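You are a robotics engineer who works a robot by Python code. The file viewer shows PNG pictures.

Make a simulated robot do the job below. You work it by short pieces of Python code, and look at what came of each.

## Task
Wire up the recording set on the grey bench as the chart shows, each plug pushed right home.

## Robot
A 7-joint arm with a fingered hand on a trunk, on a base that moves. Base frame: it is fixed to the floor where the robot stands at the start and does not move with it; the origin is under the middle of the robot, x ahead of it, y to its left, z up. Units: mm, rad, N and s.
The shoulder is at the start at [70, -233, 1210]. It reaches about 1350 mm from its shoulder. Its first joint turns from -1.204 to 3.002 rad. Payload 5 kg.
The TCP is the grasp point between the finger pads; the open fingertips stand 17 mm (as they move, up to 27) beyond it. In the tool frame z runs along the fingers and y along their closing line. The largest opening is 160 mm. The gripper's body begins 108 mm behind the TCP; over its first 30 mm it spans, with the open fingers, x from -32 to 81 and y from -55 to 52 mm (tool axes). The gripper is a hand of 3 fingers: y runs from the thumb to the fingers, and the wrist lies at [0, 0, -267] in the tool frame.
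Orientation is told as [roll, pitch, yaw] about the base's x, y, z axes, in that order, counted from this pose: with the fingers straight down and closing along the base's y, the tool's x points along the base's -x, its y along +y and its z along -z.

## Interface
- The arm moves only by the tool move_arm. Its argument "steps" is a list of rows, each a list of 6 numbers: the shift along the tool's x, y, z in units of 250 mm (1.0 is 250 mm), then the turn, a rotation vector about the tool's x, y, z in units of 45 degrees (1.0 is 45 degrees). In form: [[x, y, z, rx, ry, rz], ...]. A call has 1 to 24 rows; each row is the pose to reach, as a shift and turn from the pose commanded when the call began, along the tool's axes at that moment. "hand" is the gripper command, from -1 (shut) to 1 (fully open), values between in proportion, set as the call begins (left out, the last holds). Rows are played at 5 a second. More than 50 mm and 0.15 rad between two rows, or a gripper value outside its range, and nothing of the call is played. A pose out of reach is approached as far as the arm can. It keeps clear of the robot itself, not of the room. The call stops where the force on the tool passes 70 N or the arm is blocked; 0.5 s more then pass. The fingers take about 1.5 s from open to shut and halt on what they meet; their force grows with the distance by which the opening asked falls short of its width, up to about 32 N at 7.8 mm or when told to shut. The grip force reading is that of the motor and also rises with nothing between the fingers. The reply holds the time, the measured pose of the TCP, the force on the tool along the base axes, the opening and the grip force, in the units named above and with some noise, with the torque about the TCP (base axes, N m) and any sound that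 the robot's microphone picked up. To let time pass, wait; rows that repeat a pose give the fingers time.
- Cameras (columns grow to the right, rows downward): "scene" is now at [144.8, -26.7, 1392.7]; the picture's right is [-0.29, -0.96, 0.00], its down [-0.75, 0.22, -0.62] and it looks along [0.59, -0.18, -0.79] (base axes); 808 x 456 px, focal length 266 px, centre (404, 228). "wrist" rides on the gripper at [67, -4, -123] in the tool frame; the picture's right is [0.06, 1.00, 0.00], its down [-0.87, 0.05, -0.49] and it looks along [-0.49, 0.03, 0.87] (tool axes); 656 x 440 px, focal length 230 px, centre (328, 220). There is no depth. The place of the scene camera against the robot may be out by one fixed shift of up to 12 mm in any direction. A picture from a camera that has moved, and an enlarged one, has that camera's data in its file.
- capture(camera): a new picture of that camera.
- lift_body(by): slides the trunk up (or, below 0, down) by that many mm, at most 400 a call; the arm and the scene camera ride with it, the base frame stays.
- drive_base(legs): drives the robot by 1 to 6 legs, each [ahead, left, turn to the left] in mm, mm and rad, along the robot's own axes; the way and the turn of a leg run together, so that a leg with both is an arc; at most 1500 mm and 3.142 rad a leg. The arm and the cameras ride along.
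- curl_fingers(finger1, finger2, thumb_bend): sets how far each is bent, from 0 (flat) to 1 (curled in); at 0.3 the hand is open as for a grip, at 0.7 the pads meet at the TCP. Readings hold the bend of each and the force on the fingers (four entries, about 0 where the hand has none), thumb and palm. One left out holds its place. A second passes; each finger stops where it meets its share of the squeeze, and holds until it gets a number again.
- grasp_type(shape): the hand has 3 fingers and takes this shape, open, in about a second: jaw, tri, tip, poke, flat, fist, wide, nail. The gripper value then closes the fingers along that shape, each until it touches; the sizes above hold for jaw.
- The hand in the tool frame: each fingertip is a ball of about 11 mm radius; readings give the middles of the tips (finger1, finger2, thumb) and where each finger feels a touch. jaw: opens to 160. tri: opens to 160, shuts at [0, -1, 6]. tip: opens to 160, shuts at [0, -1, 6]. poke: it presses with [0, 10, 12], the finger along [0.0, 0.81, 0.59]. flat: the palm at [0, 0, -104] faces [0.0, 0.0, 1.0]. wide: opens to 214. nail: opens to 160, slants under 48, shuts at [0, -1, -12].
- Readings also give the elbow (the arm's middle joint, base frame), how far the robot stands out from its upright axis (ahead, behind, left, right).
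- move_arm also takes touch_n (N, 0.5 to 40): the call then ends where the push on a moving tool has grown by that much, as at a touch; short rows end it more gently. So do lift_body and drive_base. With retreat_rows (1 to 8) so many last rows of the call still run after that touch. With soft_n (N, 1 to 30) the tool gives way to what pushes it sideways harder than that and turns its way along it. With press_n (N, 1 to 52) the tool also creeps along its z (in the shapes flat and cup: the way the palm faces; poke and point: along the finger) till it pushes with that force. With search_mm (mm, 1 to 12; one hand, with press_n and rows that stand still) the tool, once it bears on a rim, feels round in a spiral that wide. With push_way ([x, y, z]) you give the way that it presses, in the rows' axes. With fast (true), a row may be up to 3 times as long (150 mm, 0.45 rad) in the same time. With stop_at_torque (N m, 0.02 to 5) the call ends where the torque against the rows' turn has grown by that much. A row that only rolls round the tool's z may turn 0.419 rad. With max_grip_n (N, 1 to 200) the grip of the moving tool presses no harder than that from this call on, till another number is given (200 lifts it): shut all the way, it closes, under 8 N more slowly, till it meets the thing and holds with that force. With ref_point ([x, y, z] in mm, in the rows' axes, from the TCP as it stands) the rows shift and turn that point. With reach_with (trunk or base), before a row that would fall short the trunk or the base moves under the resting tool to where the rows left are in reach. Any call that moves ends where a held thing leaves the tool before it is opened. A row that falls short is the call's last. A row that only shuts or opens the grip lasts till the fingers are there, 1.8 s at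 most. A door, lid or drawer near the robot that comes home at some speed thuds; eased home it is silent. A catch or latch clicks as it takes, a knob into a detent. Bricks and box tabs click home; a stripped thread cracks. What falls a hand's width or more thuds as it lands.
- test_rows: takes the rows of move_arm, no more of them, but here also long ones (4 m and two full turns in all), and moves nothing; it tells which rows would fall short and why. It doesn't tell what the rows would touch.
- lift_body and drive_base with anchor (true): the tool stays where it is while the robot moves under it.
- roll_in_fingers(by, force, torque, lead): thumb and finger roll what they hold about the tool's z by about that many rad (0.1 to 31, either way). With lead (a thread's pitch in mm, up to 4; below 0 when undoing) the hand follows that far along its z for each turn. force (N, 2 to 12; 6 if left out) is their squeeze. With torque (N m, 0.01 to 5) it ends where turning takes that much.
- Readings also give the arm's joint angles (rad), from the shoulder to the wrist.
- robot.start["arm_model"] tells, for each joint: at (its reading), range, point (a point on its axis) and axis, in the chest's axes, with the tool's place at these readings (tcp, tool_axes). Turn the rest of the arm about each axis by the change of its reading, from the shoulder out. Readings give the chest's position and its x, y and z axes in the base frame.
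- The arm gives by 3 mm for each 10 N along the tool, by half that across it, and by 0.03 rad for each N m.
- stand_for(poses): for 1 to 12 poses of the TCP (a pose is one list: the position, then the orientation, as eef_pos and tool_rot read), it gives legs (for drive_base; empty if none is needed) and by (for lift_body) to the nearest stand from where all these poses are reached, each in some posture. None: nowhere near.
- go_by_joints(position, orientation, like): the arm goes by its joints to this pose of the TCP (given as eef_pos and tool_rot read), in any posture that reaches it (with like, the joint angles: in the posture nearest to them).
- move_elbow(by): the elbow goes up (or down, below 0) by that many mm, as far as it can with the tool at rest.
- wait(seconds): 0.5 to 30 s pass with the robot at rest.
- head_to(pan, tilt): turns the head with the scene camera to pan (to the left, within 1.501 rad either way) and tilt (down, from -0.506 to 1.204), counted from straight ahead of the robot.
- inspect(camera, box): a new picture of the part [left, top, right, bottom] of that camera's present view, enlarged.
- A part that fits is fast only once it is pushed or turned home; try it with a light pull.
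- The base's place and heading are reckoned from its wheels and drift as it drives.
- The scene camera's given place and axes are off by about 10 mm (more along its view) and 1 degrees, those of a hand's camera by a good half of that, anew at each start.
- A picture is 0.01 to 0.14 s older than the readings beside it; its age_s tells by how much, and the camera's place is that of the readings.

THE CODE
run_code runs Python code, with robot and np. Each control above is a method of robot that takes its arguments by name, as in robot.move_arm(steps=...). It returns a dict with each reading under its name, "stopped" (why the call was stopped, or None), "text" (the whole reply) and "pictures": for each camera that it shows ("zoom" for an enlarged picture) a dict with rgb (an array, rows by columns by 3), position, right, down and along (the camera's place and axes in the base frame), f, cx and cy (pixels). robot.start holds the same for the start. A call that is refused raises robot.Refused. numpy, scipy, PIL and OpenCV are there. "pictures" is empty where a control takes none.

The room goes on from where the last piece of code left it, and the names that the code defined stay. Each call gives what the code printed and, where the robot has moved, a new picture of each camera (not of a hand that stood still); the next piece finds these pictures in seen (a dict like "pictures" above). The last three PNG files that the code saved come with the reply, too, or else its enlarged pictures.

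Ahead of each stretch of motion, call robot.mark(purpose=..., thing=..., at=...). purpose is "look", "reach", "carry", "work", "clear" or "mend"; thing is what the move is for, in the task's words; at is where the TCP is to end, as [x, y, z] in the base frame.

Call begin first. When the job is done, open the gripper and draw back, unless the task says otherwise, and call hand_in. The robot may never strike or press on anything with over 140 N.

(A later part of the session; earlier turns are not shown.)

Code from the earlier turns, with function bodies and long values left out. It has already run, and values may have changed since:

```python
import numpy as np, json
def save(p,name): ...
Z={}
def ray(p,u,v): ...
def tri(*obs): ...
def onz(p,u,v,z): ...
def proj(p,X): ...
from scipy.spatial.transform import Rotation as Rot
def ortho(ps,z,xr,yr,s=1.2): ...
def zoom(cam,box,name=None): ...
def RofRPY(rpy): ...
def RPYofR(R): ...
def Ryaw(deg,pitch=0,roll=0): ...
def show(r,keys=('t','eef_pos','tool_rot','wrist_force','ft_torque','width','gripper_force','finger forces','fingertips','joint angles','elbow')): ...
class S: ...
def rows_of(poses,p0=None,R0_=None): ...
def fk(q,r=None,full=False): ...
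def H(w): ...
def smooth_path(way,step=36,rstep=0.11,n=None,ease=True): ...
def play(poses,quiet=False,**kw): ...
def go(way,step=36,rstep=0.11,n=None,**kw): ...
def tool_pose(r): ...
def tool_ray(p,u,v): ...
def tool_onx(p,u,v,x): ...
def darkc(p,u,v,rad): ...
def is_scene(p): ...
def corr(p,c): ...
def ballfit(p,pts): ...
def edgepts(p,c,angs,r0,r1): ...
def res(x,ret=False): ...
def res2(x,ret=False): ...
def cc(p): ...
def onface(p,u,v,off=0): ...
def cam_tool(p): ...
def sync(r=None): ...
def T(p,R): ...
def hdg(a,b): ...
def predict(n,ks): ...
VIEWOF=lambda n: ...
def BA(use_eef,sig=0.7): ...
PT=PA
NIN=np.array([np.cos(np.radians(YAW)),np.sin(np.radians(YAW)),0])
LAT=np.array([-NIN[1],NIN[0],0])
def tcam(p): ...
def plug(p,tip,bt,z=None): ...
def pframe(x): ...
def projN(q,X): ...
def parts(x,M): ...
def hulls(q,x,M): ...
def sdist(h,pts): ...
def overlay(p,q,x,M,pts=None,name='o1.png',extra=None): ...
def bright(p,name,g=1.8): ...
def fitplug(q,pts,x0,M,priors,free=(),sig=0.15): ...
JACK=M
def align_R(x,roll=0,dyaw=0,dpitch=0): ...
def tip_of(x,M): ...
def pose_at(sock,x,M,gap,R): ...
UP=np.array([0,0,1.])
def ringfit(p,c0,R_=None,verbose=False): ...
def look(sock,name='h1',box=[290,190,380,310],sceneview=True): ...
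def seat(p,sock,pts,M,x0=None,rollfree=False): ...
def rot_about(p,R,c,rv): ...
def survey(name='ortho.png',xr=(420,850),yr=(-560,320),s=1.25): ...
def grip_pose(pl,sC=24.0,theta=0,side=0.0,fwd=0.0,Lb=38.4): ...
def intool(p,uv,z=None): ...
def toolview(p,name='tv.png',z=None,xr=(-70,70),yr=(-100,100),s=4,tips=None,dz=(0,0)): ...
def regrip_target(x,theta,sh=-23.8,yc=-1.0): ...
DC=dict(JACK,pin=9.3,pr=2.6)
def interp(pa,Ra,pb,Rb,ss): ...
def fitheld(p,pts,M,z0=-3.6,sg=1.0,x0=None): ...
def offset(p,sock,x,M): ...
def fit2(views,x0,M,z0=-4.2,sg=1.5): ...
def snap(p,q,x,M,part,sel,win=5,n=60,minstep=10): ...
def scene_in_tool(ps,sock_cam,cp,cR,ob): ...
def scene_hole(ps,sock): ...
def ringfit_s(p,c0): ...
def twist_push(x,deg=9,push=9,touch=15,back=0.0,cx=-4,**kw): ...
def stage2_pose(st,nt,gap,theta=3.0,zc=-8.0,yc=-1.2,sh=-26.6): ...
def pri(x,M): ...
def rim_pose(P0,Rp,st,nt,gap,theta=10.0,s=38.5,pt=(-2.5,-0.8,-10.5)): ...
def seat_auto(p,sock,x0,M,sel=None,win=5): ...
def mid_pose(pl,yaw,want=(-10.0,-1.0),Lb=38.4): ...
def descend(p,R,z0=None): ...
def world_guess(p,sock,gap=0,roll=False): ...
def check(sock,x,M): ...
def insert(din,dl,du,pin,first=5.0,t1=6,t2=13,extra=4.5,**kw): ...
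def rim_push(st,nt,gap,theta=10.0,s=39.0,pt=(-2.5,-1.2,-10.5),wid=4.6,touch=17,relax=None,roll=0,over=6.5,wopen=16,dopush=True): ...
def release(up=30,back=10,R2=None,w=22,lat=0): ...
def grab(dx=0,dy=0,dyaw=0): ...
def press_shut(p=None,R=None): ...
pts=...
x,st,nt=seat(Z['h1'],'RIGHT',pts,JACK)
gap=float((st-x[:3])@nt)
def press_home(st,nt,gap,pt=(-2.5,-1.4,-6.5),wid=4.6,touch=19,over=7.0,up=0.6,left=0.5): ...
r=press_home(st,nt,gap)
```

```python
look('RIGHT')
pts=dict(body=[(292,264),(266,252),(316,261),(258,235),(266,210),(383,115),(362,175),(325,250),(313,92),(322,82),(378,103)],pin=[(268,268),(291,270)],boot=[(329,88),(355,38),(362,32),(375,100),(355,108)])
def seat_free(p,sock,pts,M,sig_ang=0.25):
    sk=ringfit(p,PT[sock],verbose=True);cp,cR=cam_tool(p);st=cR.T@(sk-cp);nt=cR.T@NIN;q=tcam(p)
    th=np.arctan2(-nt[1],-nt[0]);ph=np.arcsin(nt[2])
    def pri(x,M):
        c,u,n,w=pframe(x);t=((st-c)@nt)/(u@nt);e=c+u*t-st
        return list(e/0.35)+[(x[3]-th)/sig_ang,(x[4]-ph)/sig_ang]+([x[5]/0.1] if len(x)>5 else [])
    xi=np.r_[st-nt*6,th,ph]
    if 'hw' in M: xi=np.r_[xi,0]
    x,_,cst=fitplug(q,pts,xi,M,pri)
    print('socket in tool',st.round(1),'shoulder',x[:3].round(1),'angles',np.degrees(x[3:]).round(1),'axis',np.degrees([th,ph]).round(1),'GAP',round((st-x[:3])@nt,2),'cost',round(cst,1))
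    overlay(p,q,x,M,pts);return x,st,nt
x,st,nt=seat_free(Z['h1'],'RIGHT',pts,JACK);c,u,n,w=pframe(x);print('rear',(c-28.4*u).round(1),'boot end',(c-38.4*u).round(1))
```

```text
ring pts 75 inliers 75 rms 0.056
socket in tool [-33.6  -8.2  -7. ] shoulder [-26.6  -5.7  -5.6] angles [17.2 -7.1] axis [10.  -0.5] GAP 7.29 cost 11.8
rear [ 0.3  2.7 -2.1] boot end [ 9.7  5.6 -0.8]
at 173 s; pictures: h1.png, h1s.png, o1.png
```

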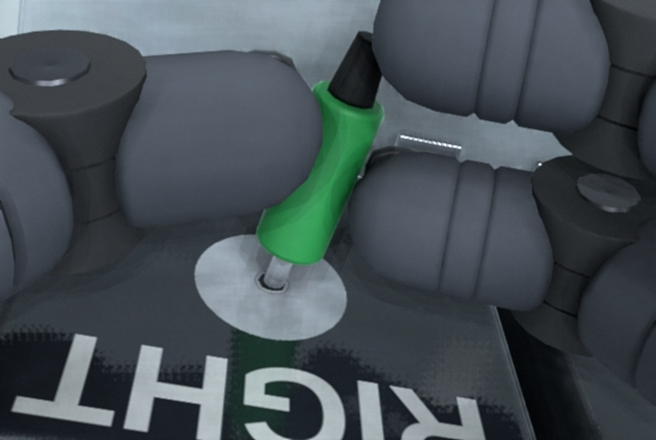

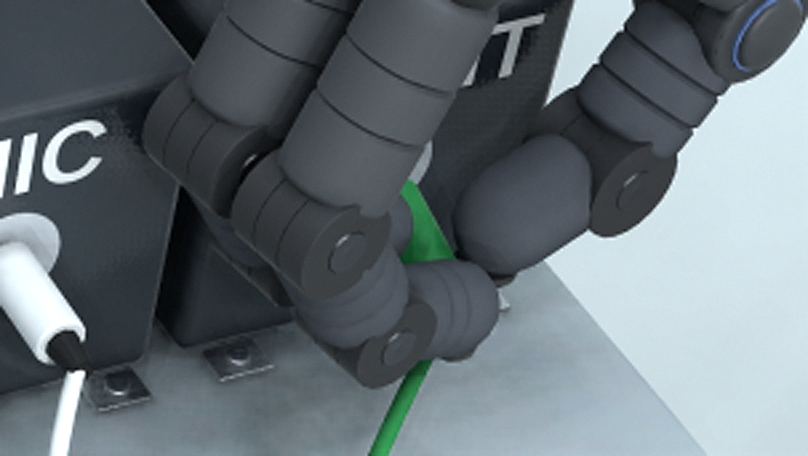

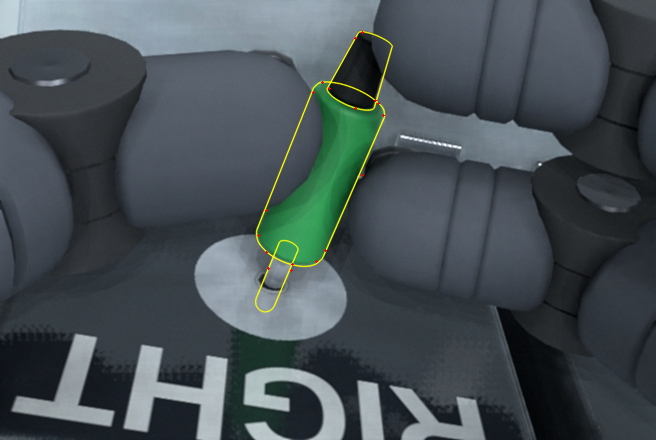

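```python
P0=S.p-NIN*1.8;Rp=S.R.copy()
robot.mark(purpose='mend',thing=S.thing,at=[float(v) for v in P0])
r=play([(P0-LAT*a,Rp) for a in (0.3,0.8,1.2,1.2,1.2,1.2)],hand=-1,max_grip_n=13)
print(sync(r));look('RIGHT',sceneview=False)
```

```text
stopped: None
t=174.8; eef_pos=[777.3, -488.8, 797.9]; tool_rot=[0.0, 0.009, 0.234]; wrist_force=[-2.3, -3.4, 0.2]; ft_torque=[0.0, -0.03, 0.01]; width=0.0; gripper_force=13.1; finger forces=[0.0, 8.4, 0.0, 0.0, 11.4, 0.0]; fingertips=[[15.2, 1.3, -13.1], [-14.2, 12.2, -11.4], [0.0, -13.4, -12.1]]; joint angles=[1.901, 0.932, -2.197, 1.63, -1.21, 0.171, 0.435]; elbow=[415.4, -665.3, 1305.5]
cmd [ 779.3 -488.1  797.9] [-0.02  0.42 13.7 ] meas-cmd [-2.  -0.7  0. ] [-0.01  0.1  -0.29]
EXTRA ['mean force: [-3.43, -1.76, 0.34]', 'touch: [-, [-8.6, 6.1, -0.4], [-5.7, -6.1, -2.6]]', "joints allow a turn about the tool's z of: [2.618, -3.491]"]
(array([ 777.9, -489.4,  796.2]), array([ 0.15,  0.28, 13.42]))
at 175 s; pictures: scene, wrist, h1.png
```

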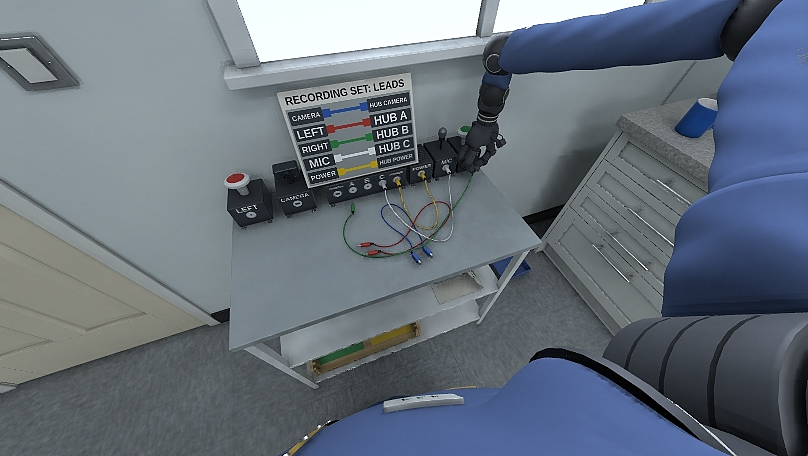

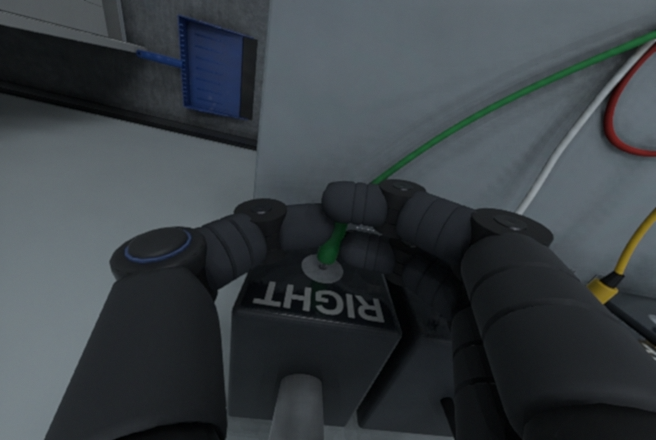

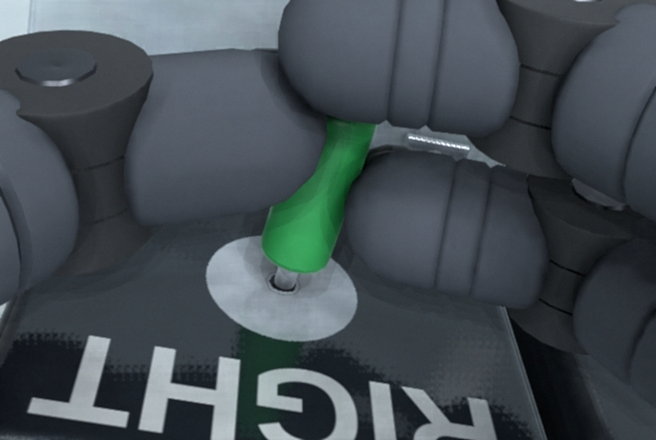

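```python
sk=ringfit(Z['h1'],PT['RIGHT']);cp,cR=cam_tool(Z['h1']);st=cR.T@(sk-cp);nt=cR.T@NIN
Pm=S.p+np.array(r['wrist_force'])*0.3*[1,0.5,0];S_p=S.p;S.p=Pm
pg,Rg=stage2_pose(st,nt,7.3,theta=4.0,zc=-10.0,sh=-26.8);S.p=S_p;print(pg-Pm)
robot.mark(purpose='mend',thing=S.thing,at=[float(v) for v in pg])
r=play([(Pm,S.R)]*3+interp(Pm,S.R,pg,Rg,(.4,.8,1)),hand=H(19),max_grip_n=200)
print(sync(r));look('RIGHT')
```

```text
[ 0.4678118   0.55621102 -3.63119034]
stopped: None
t=177.2; eef_pos=[779.8, -488.5, 794.6]; tool_rot=[0.006, 0.01, 0.138]; wrist_force=[0.3, 0.8, -0.5]; ft_torque=[-0.01, 0.0, -0.05]; width=19.6; gripper_force=0.0; finger forces=[0.1, 0.1, 0.1, 0.0, 0.1, 0.0]; fingertips=[[15.3, 20.5, -12.8], [-14.6, 19.6, -11.3], [-0.5, -21.7, -12.6]]; joint angles=[1.897, 0.93, -2.199, 1.625, -1.206, 0.176, 0.529]; elbow=[417.5, -665.5, 1308.5]
cmd [ 779.1 -488.1  794.2] [-0.06  0.41  7.82] meas-cmd [ 0.7 -0.4  0.4] [0.38 0.21 0.08]
EXTRA ["joints allow a turn about the tool's z of: [2.443, -3.491]"]
(array([ 780.4, -487.6,  792.5]), array([0.33, 0.52, 7.92]))
at 177 s; pictures: scene, wrist, h1.png, h1s.png
```

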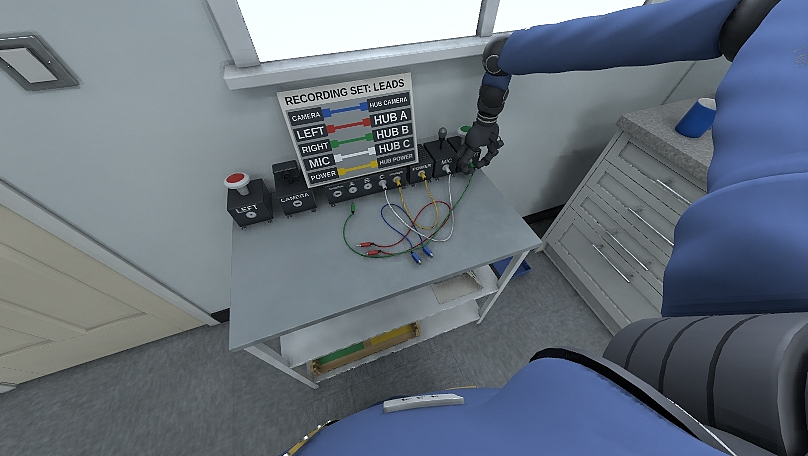

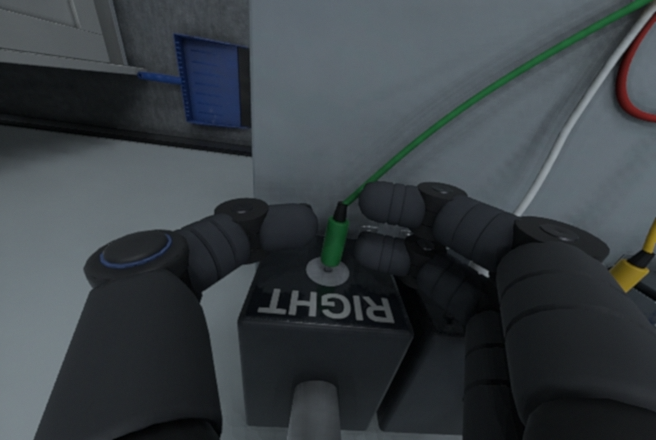

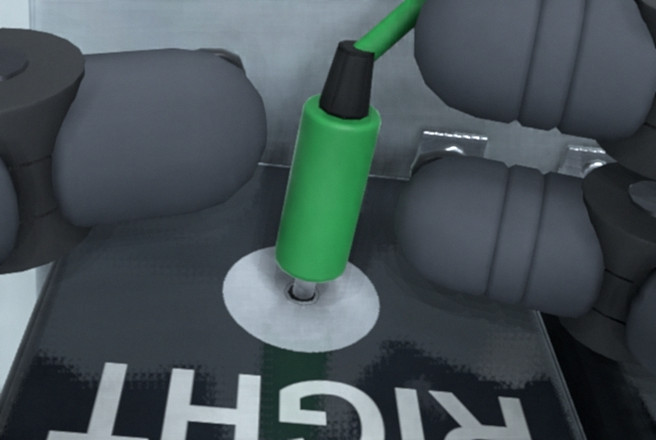

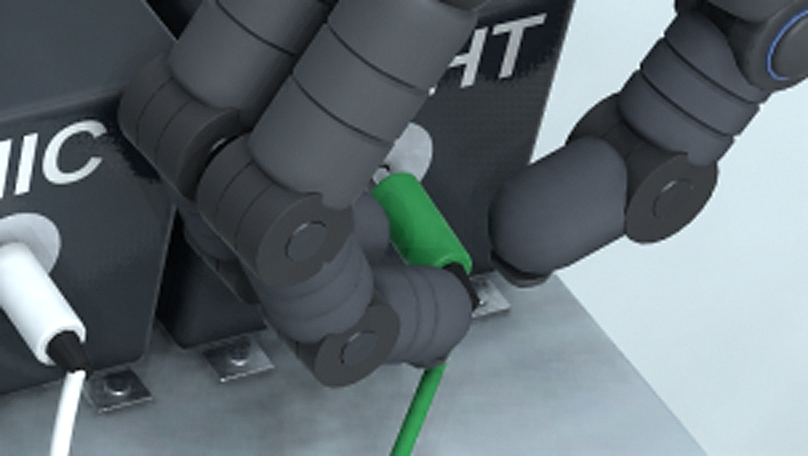

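```python
pts=dict(body=[(312,282),(285,273),(338,277),(276,255),(288,180),(303,105),(380,118),(362,195),(346,268),(313,96),(374,106)],pin=[(293,288),(316,290)],boot=[(319,105),(337,48),(346,41),(374,65),(369,110),(345,119)])
x,st,nt=seat_free(Z['h1'],'RIGHT',pts,JACK,sig_ang=0.08)
qw=tcam(Z['h1']);pw=dict(body=snap(Z['h1'],qw,x,JACK,'body',[(260,100,400,276)],n=70),boot=pts['boot'],pin=pts['pin'])
x,st,nt=seat_free(Z['h1'],'RIGHT',pw,JACK,sig_ang=0.08);c,u,n,w=pframe(x);print('rear',(c-28.4*u).round(1),'axis there',(st-nt*(28.4+(st-c)@nt)).round(1))
```

```text
ring pts 73 inliers 73 rms 0.051
socket in tool [-33.3  -3.1  -9.8] shoulder [-27.1  -2.2  -9. ] angles [ 6.9 -4.5] axis [ 4.4 -0.5] GAP 6.26 cost 8.2
ring pts 73 inliers 73 rms 0.051
socket in tool [-33.3  -3.1  -9.8] shoulder [-26.9  -2.2  -8.9] angles [ 6.7 -2.7] axis [ 4.4 -0.5] GAP 6.41 cost 26.8
rear [ 1.2  1.1 -7.5] axis there [ 1.4 -0.5 -9.4]
at 177 s; pictures: o1.png
```

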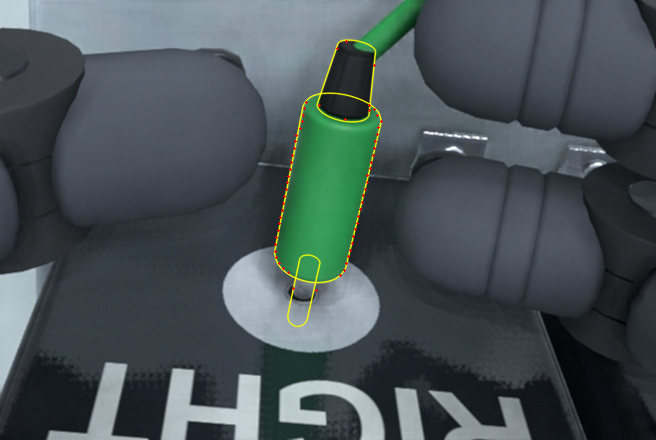

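```python
P0=S.p-UP*1.6+NIN*0.3;Rp=S.R.copy()
robot.mark(purpose='work',thing=S.thing,at=[float(v) for v in P0+NIN*6.5+UP*1.6])
r=play([(P0,Rp)]*7,hand=-1,max_grip_n=20)
if r['finger forces'][4]>11:
    r=play([(P0+NIN*a+UP*b,Rp) for a,b in ((0,.9),(0.5,1.7),(1.7,1.8),(3,1.8),(4.2,1.8),(5.4,1.8),(6.6,1.8),(7.8,1.8),(9,1.8),(10.2,1.8),(11.2,1.8))],touch_n=15)
print(sync(r));look('RIGHT',sceneview=False)
```

```text
stopped: None
t=178.9; eef_pos=[778.5, -487.2, 793.4]; tool_rot=[0.007, 0.01, 0.135]; wrist_force=[-0.5, 0.6, 1.0]; ft_torque=[0.04, 0.03, -0.02]; width=3.8; gripper_force=5.3; finger forces=[0.0, 1.3, 0.0, 0.0, 4.7, 0.0]; fingertips=[[14.8, 8.0, -10.1], [-15.6, 11.4, -10.9], [0.1, -16.5, -13.3]]; joint angles=[1.895, 0.932, -2.197, 1.627, -1.204, 0.173, 0.529]; elbow=[418.4, -668.4, 1305.7]
cmd [ 779.4 -488.1  792.6] [-0.06  0.41  7.82] meas-cmd [-0.9  0.9  0.8] [ 0.43  0.22 -0.09]
EXTRA ['mean force: [-0.57, 0.68, 0.34]', 'touch: [-, [-15.3, 3.4, -9.7], [-2.3, -7.9, -9.0]]', "joints allow a turn about the tool's z of: [2.443, -3.491]"]
(array([ 778. , -489.8,  792. ]), array([0.28, 0.49, 7.81]))
at 179 s; pictures: scene, wrist, h1.png
```

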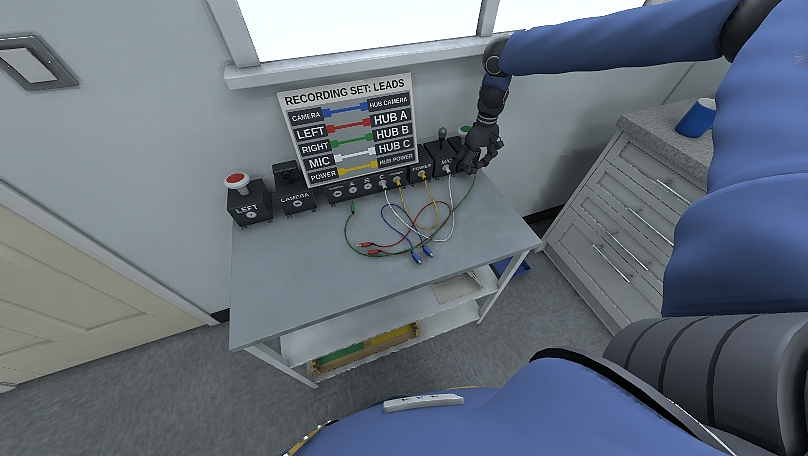

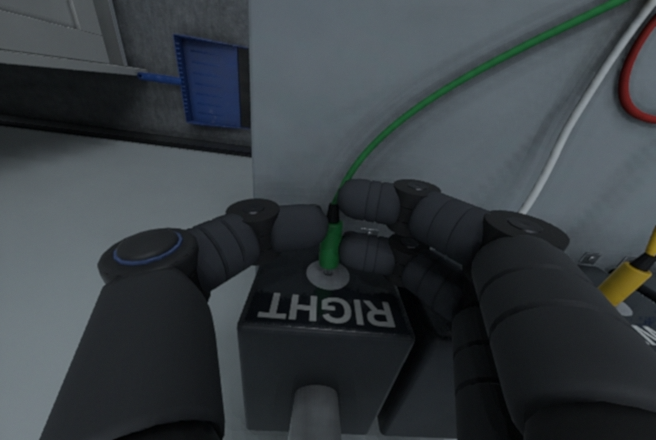

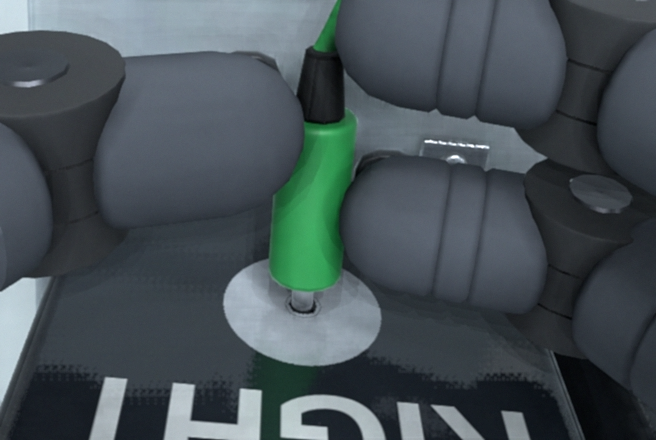

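```python
pts=dict(body=[(303,291),(278,284),(334,285),(270,265),(273,200),(356,125),(351,170),(342,272),(350,112)],pin=[(291,298),(314,299)],boot=[(297,100),(307,52),(314,47),(344,85),(344,112),(322,124)])
x,st,nt=seat_free(Z['h1'],'RIGHT',pts,JACK,sig_ang=0.08);c,u,n,w=pframe(x);print('rear',(c-28.4*u).round(1),'axis there',(st-nt*(28.4+(st-c)@nt)).round(1))
```

```text
ring pts 69 inliers 69 rms 0.053
socket in tool [-34.3  -2.9 -11.5] shoulder [-29.3  -2.9  -9.4] angles [ 1.2 -8.8] axis [ 4.3 -0.5] GAP 5.04 cost 10.7
rear [-1.2 -2.3 -5.1] axis there [ -1.   -0.4 -11.2]
at 179 s; pictures: o1.png
```

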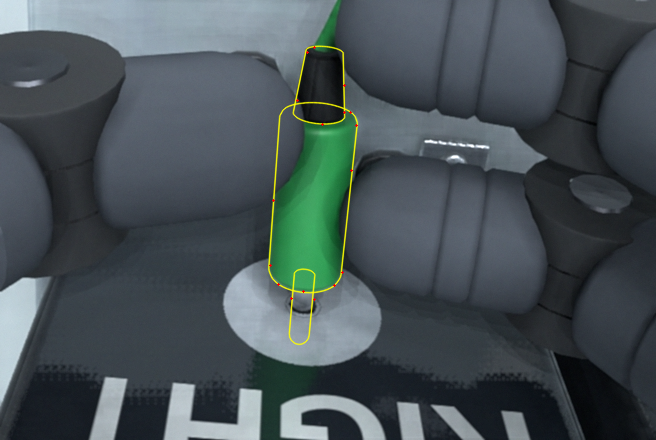

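```python
P0=S.p.copy();Rp=S.R.copy()
robot.mark(purpose='work',thing=S.thing,at=[float(v) for v in P0+NIN*3+UP*4])
r=play([(P0+NIN*a+UP*b+LAT*b*.3,Rp) for a,b in ((0,1.5),(0,3),(0.3,4),(1.2,4.2),(2.2,4.2),(3.2,4.2),(3.2,4.2))],touch_n=8)
print(sync(r));look('RIGHT',sceneview=False)
```

```text
stopped: None
t=180.5; eef_pos=[779.2, -486.6, 796.6]; tool_rot=[0.007, 0.01, 0.135]; wrist_force=[-6.5, -2.2, -0.1]; ft_torque=[0.0, -0.03, -0.06]; width=0.3; gripper_force=13.1; finger forces=[3.2, 5.1, 0.1, 0.0, 11.4, 0.0]; fingertips=[[15.4, 6.5, -10.8], [-14.3, 10.5, -12.7], [0.5, -15.8, -13.5]]; joint angles=[1.897, 0.927, -2.194, 1.623, -1.21, 0.176, 0.531]; elbow=[417.5, -665.8, 1305.7]
cmd [ 782.5 -486.6  796.8] [-0.06  0.41  7.82] meas-cmd [-3.3  0.  -0.2] [ 0.43  0.22 -0.09]
EXTRA ['touch: [[10.0, -0.2, -2.3], [-11.9, 3.4, -4.9], [-5.8, -7.2, -3.7]]', "joints allow a turn about the tool's z of: [2.443, -3.491]"]
(array([ 779.9, -487.4,  796.6]), array([0.24, 0.58, 7.81]))
at 181 s; pictures: scene, wrist, h1.png
```

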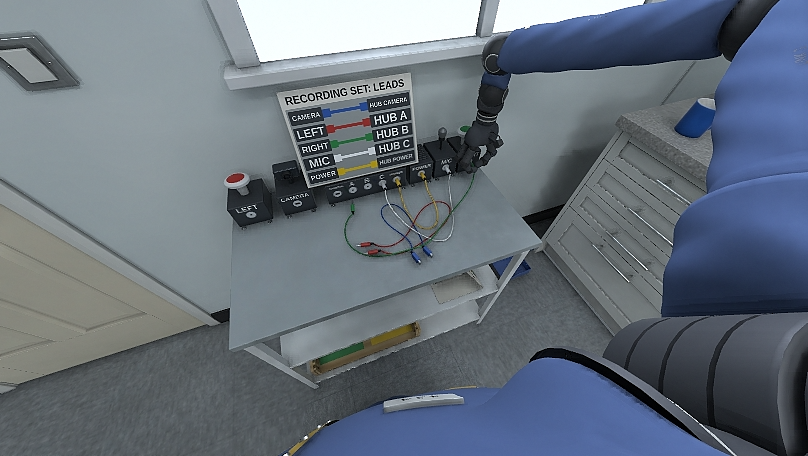

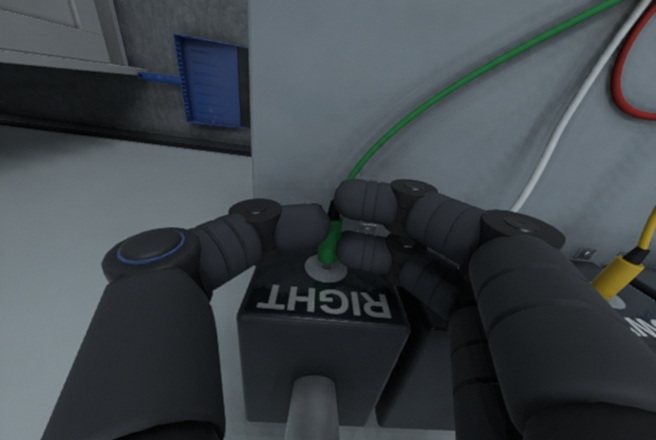

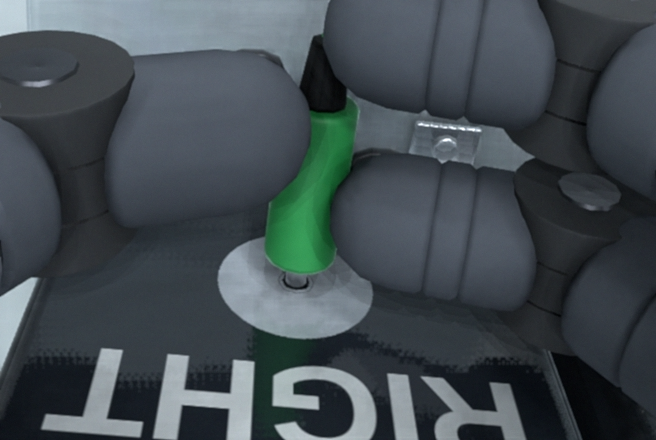

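```python
pts=dict(body=[(298,275),(274,266),(326,270),(265,245),(268,208),(358,115),(352,160),(336,255),(352,100)],pin=[(284,278),(308,279)],boot=[(301,90),(313,42),(318,35),(346,100),(325,113)])
x,st,nt=seat_free(Z['h1'],'RIGHT',pts,JACK,sig_ang=0.08);c,u,n,w=pframe(x);print('rear',(c-28.4*u).round(1),'axis there',(st-nt*(28.4+(st-c)@nt)).round(1))
```

```text
ring pts 63 inliers 63 rms 0.049
socket in tool [-32.7  -4.1  -7.6] shoulder [-27.8  -3.9  -6.7] angles [ 4.1 -4.9] axis [ 4.3 -0.6] GAP 4.92 cost 9.7
rear [ 0.5 -1.9 -4.3] axis there [ 0.6 -1.7 -7.3]
at 181 s; pictures: o1.png
```

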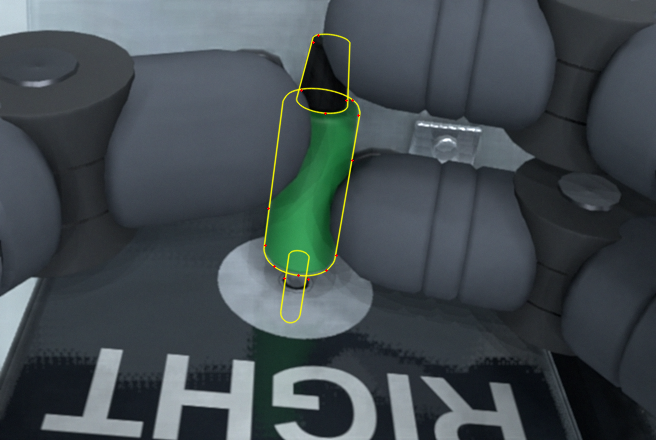

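```python
P0=S.p.copy();Rp=S.R.copy();hole=P0+Rp@st
p1_,R1_=rot_about(P0-NIN*1.0,Rp,hole,np.radians(2.0)*LAT);p1_=p1_+UP*1.9;print(p1_-P0)
robot.mark(purpose='work',thing=S.thing,at=[float(v) for v in p1_+NIN*5])
r=play(interp(P0,Rp,p1_,R1_,(.5,1))+[(p1_+NIN*a,R1_) for a in np.arange(1.2,9.7,1.2)],touch_n=11)
print(sync(r));look('RIGHT',sceneview=False)
```

```text
[-1.23399801 -0.07625115  3.0891116 ]
stopped: stopped in row 10: the force on the tool changed by as much as was asked; the commanded pose now lies on the row's line, as far along as the tool got
t=183.3; eef_pos=[785.4, -487.4, 798.9]; tool_rot=[0.004, 0.043, 0.128]; wrist_force=[-4.5, -0.8, 0.2]; ft_torque=[0.04, -0.07, -0.09]; width=0.3; gripper_force=19.9; finger forces=[8.0, 9.5, 0.0, 0.0, 19.6, 0.0]; fingertips=[[14.8, 7.2, -9.9], [-15.1, 10.1, -11.1], [-1.1, -15.4, -11.9]]; joint angles=[1.89, 0.901, -2.19, 1.583, -1.237, 0.209, 0.522]; elbow=[430.2, -653.9, 1306.0]
cmd [ 785.4 -487.4  798.9] [0.23 2.46 7.33] meas-cmd [0. 0. 0.] [0. 0. 0.]
EXTRA ['touch: [[9.3, 0.4, -1.8], [-12.1, 2.9, -4.0], [-4.0, -7.2, -3.3]]', "joints allow a turn about the tool's z of: [2.443, -3.491]", 'heard: snap', "stopped in row 10: the force on the tool changed by as much as was asked; the commanded pose now lies on the row's line, as far along as the tool got"]
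(array([ 785. , -486.6,  796.8]), array([0.2 , 2.35, 7.29]))
at 183 s; pictures: scene, wrist, h1.png
```

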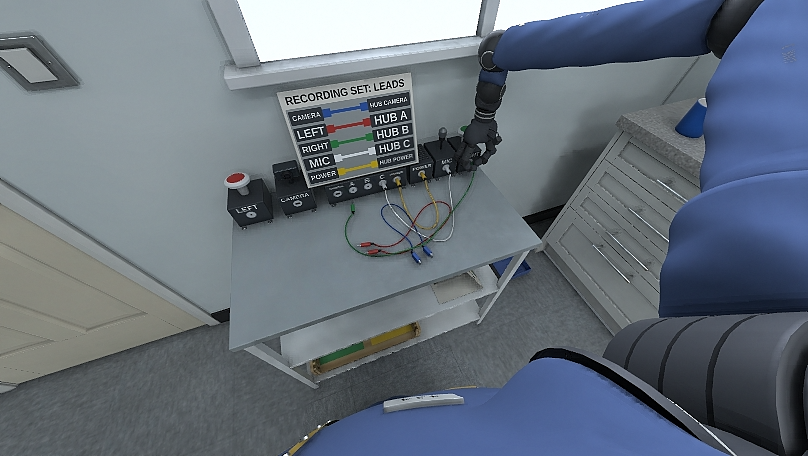

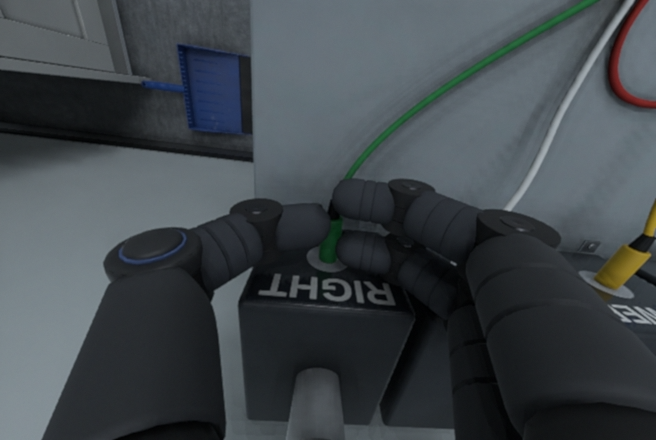

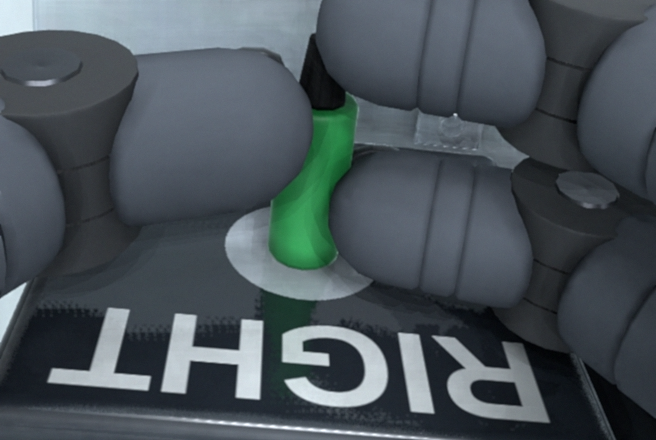

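```python
r=release(up=30,back=18,R2=Ryaw(3,0),w=24)
print(sync(r));zoom('wrist',[280,190,380,310],'h2')
x,st,nt=seat_auto(Z['h2'],'RIGHT',world_guess(Z['h2'],'RIGHT'),JACK,win=8)
sc=cc(robot.capture(camera='scene')['pictures']['scene']);c=proj(sc,[715,-40,766]);zoom('scene',[c[0]-30,c[1]-20,c[0]+30,c[1]+22],'g1s');survey(xr=(440,850),yr=(-400,160),s=1.8)
```

```text
stopped: None
t=184.9; eef_pos=[767.5, -489.1, 829.3]; tool_rot=[0.0, 0.0, 0.056]; wrist_force=[0.1, -0.4, 0.1]; ft_torque=[0.01, 0.01, -0.01]; width=24.4; gripper_force=0.1; finger forces=[0.0, 0.0, 0.0, 0.0, 0.0, 0.1]; fingertips=[[14.7, 23.2, -12.1], [-15.3, 22.9, -11.8], [0.1, -24.5, -13.4]]; joint angles=[1.936, 0.965, -2.161, 1.676, -1.265, 0.168, 0.62]; elbow=[398.1, -676.5, 1314.3]
cmd [ 766.1 -488.6  828.9] [0. 0. 3.] meas-cmd [ 1.4 -0.5  0.4] [-0.   -0.    0.21]
EXTRA ["joints allow a turn about the tool's z of: [2.443, -3.665]"]
(array([ 767.5, -488.2,  829. ]), array([-0.06,  0.  ,  3.21]))
ring pts 74 inliers 74 rms 0.049
shoulder [-45.1  -0.8  25.5] angles [-0.   4.8] axis [-0.3 -0. ] GAP 0.0 n 63 cost 14.3
at 185 s; pictures: scene, wrist, o1.png, g1s.png, ortho.png
```

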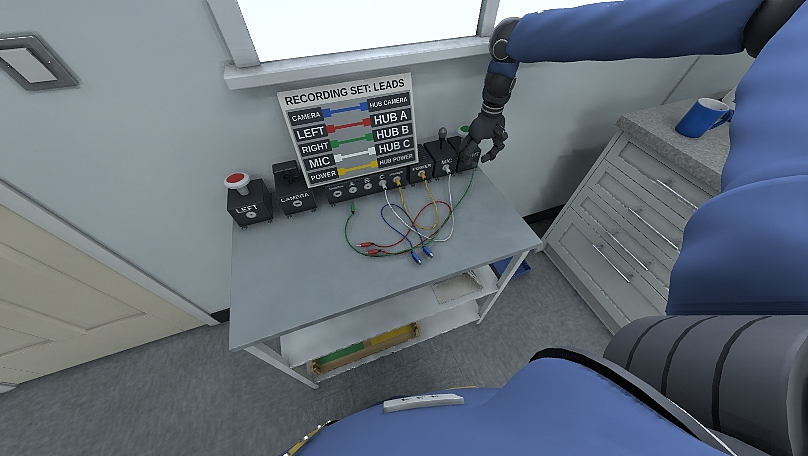

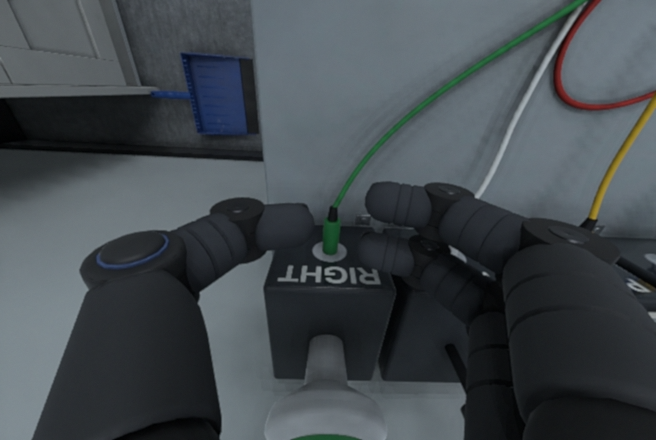

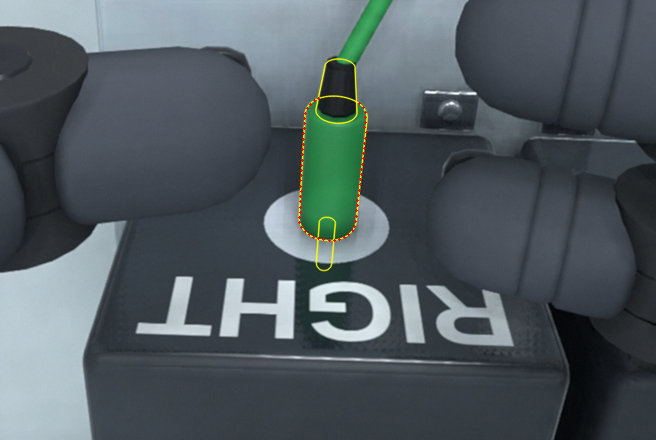

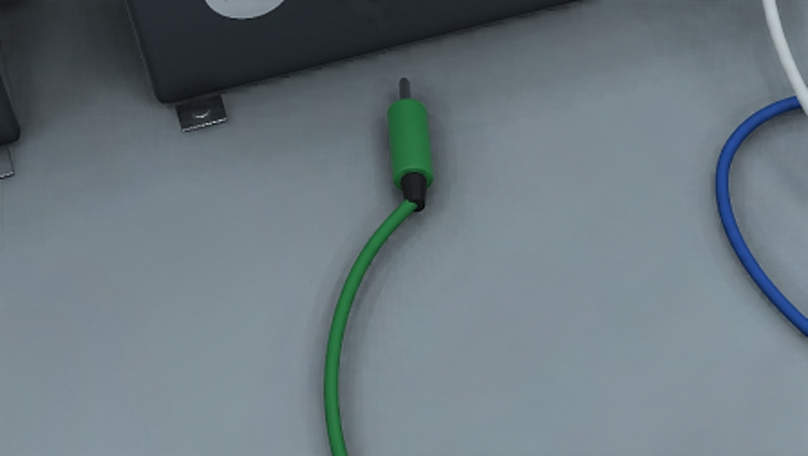

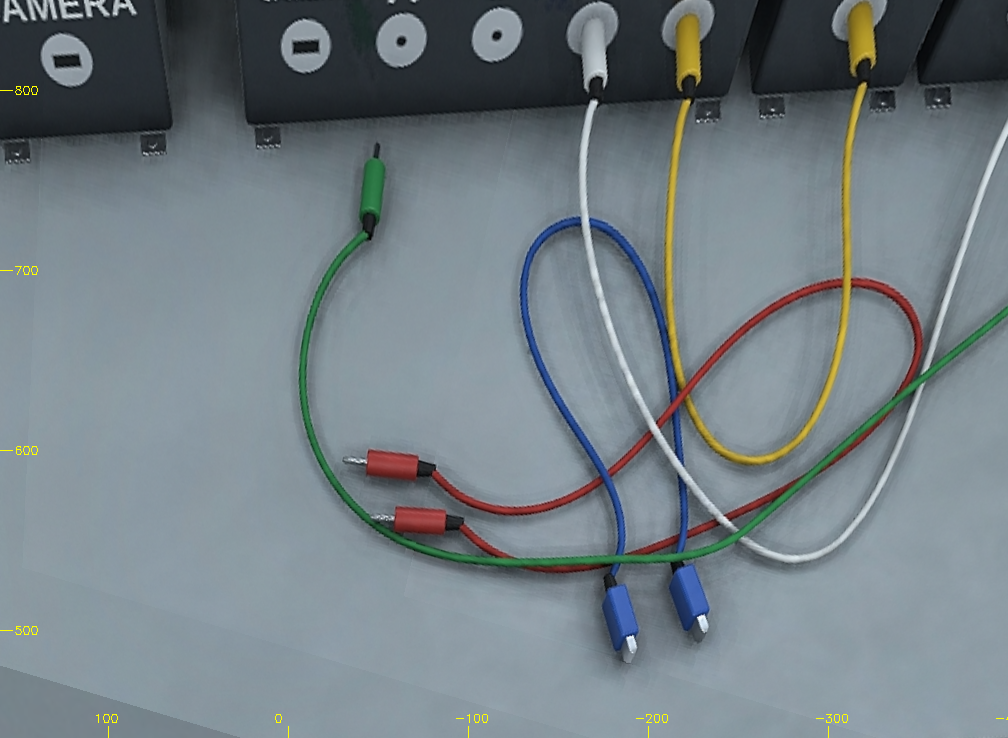

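```python
g1_=plug(Z['g1s'],(404,79),(417,206))
G,Rg=mid_pose(g1_,hdg(*g1_)+4,(-12.0,0.0));print(G)
robot.mark(purpose='reach',thing=S.thing,at=[float(G[0]),float(G[1]),759])
sync()
way=[T([735,-400,836],Ryaw(2)),T([718,-150,834],Ryaw(0)),T([726,-62,808],Rg),T([G[0],G[1],778],Rg)]
r=go(way,step=34,hand=H(24))
print(sync(r));zoom('wrist',[255,130,425,290],'g1');bright(Z['g1'],'g1.png',1.5);toolview(Z['g1'])
```

```text
tip [770.  -49.8 766. ] boot [718.2 -44.5 766. ] len 52.1 hdg -5.8
[730.28051552 -46.57748513 766.        ]
stopped: None
t=188.3; eef_pos=[726.9, -47.7, 779.1]; tool_rot=[-0.001, 0.005, -0.028]; wrist_force=[-0.3, 0.7, 0.2]; ft_torque=[-0.02, 0.01, -0.01]; width=24.4; gripper_force=0.0; finger forces=[0.0, 0.1, 0.0, 0.1, 0.1, 0.1]; fingertips=[[14.7, 23.2, -12.1], [-15.3, 22.9, -11.8], [0.1, -24.5, -13.4]]; joint angles=[1.759, 0.401, -1.991, 1.813, -1.197, 0.086, 1.419]; elbow=[596.4, -422.2, 1298.1]
cmd [728.9 -47.  777.9] [ 0.06  0.   -2.05] meas-cmd [-2.  -0.7  1.2] [-0.11  0.29  0.45]
EXTRA ["joints allow a turn about the tool's z of: [1.571, -4.538]"]
(array([726.2, -46. , 777.3]), array([ 0.12,  0.17, -1.63]))
at 188 s; pictures: scene, wrist, g1.png, tv.png
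```

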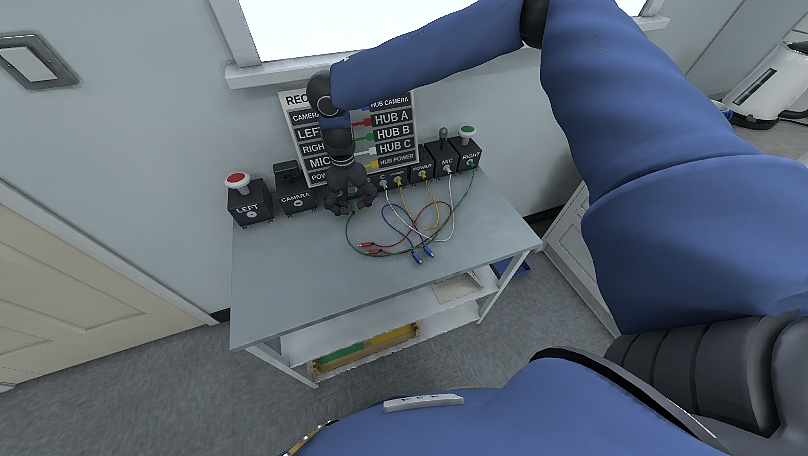

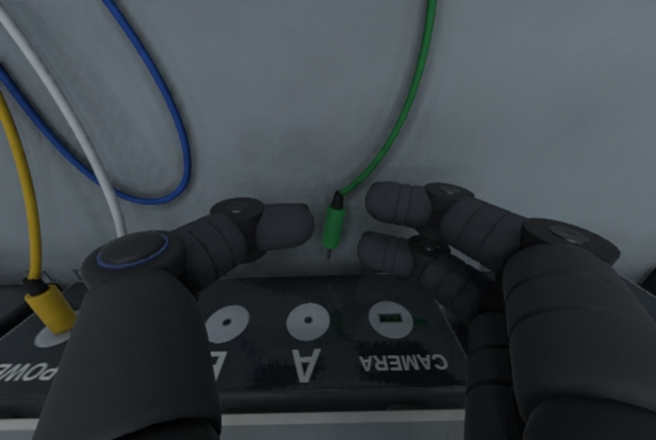

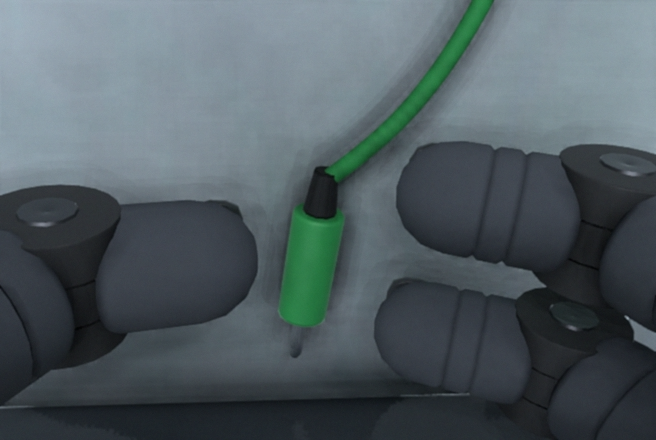

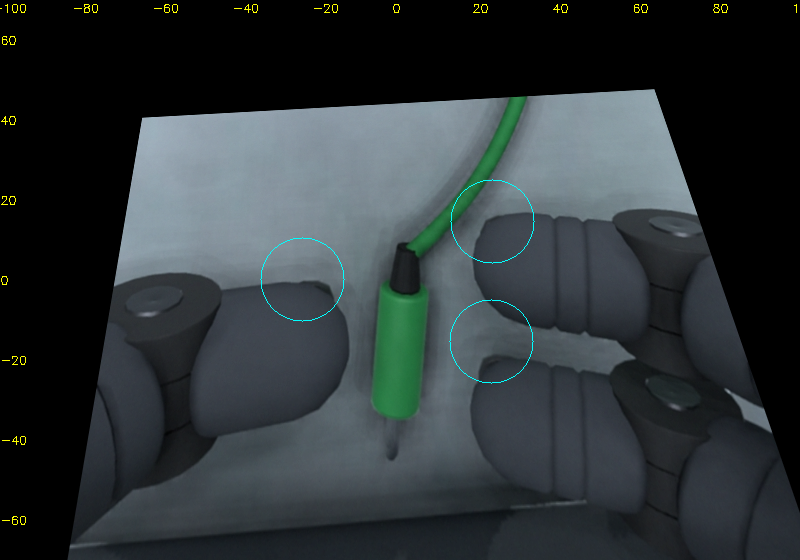

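```python
print(S.dp,np.degrees(Rot.from_matrix(S.dR).as_rotvec()),JACK,DC)
p=robot.capture(camera='wrist')['pictures']['wrist'];Z['w']=p;bright(p,'w.png',1.4)
```

```text
[ 2.66666716 -1.03234079  0.61575746] [-0.0648486  -0.16826428 -0.41519842] {'pin': np.float64(13.338570334886704), 'pr': np.float64(1.6908591025961357), 'L': np.float64(28.412662614165534), 'r': np.float64(5.961246761998318), 'bl': np.float64(10.004314991595955), 'br0': np.float64(3.935361037661933), 'br1': np.float64(2.762278445558279), 'bev': 0.9} {'pin': 9.3, 'pr': 2.6, 'L': np.float64(28.412662614165534), 'r': np.float64(5.961246761998318), 'bl': np.float64(10.004314991595955), 'br0': np.float64(3.935361037661933), 'br1': np.float64(2.762278445558279), 'bev': 0.9}
at 188 s; pictures: w.png
```

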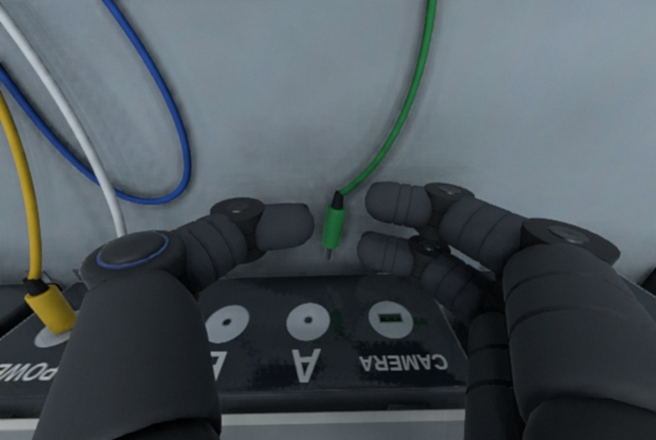

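```python
r=grab(dx=-3.7,dy=0.8)
zoom('wrist',[305,190,365,275],'h');bright(Z['h'],'h.png',1.5)
```

```text
stopped: stopped in row 10: the force on the tool changed by as much as was asked; the commanded pose now lies on the row's line, as far along as the tool got
t=191.1; eef_pos=[731.5, -45.5, 759.1]; tool_rot=[0.002, 0.002, -0.028]; wrist_force=[0.1, 0.5, 1.1]; ft_torque=[0.0, 0.0, 0.02]; width=24.8; gripper_force=0.1; finger forces=[0.1, 0.4, 0.0, 0.0, 0.5, 0.0]; fingertips=[[14.7, 23.2, -12.1], [-15.1, 22.0, -12.5], [0.1, -24.5, -13.4]]; joint angles=[1.731, 0.396, -1.998, 1.792, -1.183, 0.063, 1.403]; elbow=[598.1, -420.8, 1279.8]
cmd [731.5 -45.5 759.1] [ 0.11  0.11 -1.6 ] meas-cmd [0. 0. 0.] [0. 0. 0.]
EXTRA ['touch: [-, [-16.2, 19.3, -1.7], [0.6, -23.9, -1.4]]', "joints allow a turn about the tool's z of: [1.571, -4.538]", "stopped in row 10: the force on the tool changed by as much as was asked; the commanded pose now lies on the row's line, as far along as the tool got"]
stopped: None
t=193.0; eef_pos=[731.5, -47.3, 757.0]; tool_rot=[0.004, 0.003, -0.028]; wrist_force=[0.0, -0.7, 3.5]; ft_torque=[-0.01, 0.02, -0.02]; width=6.8; gripper_force=5.0; finger forces=[0.8, 2.4, 0.0, 0.0, 5.0, 0.1]; fingertips=[[15.6, 5.9, -12.6], [-14.7, 14.4, -11.9], [0.3, -19.2, -14.5]]; joint angles=[1.731, 0.398, -1.998, 1.792, -1.183, 0.063, 1.403]; elbow=[598.8, -418.6, 1280.5]
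cmd [731.5 -47.3 757. ] [ 0.23  0.17 -1.6 ] meas-cmd [0. 0. 0.] [0. 0. 0.]
EXTRA ['mean force: [-0.19, 0.79, 2.98]', 'touch: [[15.3, 5.8, -2.8], [-16.7, 9.3, -7.7], [-1.2, -11.8, -8.9]]', "joints allow a turn about the tool's z of: [1.571, -4.538]"]
at 193 s; pictures: scene, wrist, h.png
```

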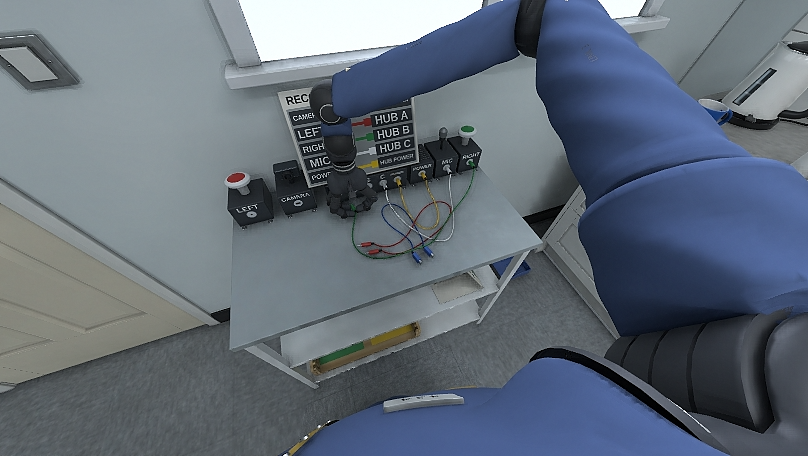

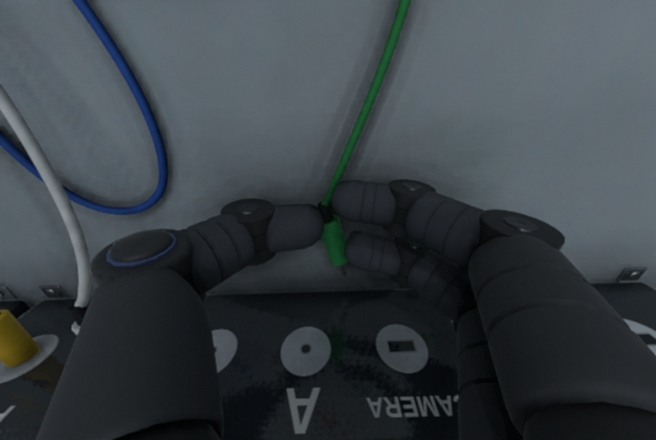

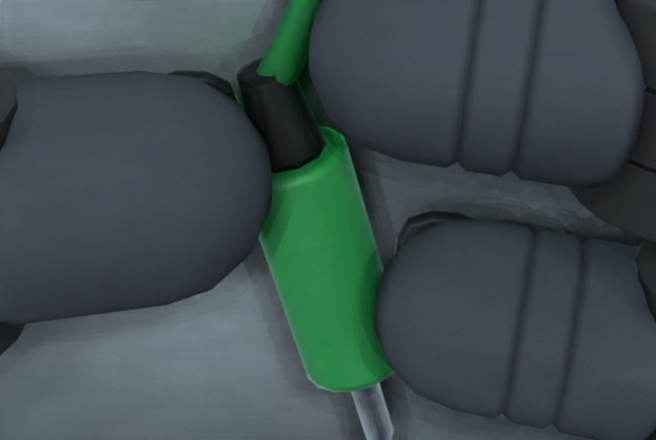

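```python
pts=dict(body=[(262,245),(283,310),(305,372),(320,388),(345,392),(368,385),(378,255),(362,198),(345,137)],pin=[(355,400),(366,432),(382,392),(392,428)],boot=[(240,78),(256,122),(305,100),(318,135)])
x=fitheld(Z['h'],pts,JACK,z0=-7.5,sg=1.0,x0=np.r_[-26,2,-7,-0.25,0.03])
print(tcam(Z['h'])['position'])
```

```text
shoulder [-26.2   4.1  -7.5] angles [-18.7   0.4] tip [-38.9   8.4  -7.4] cost 15.0
[  62.87858329   -9.12768619 -117.03915616]
at 193 s; pictures: o1.png
```

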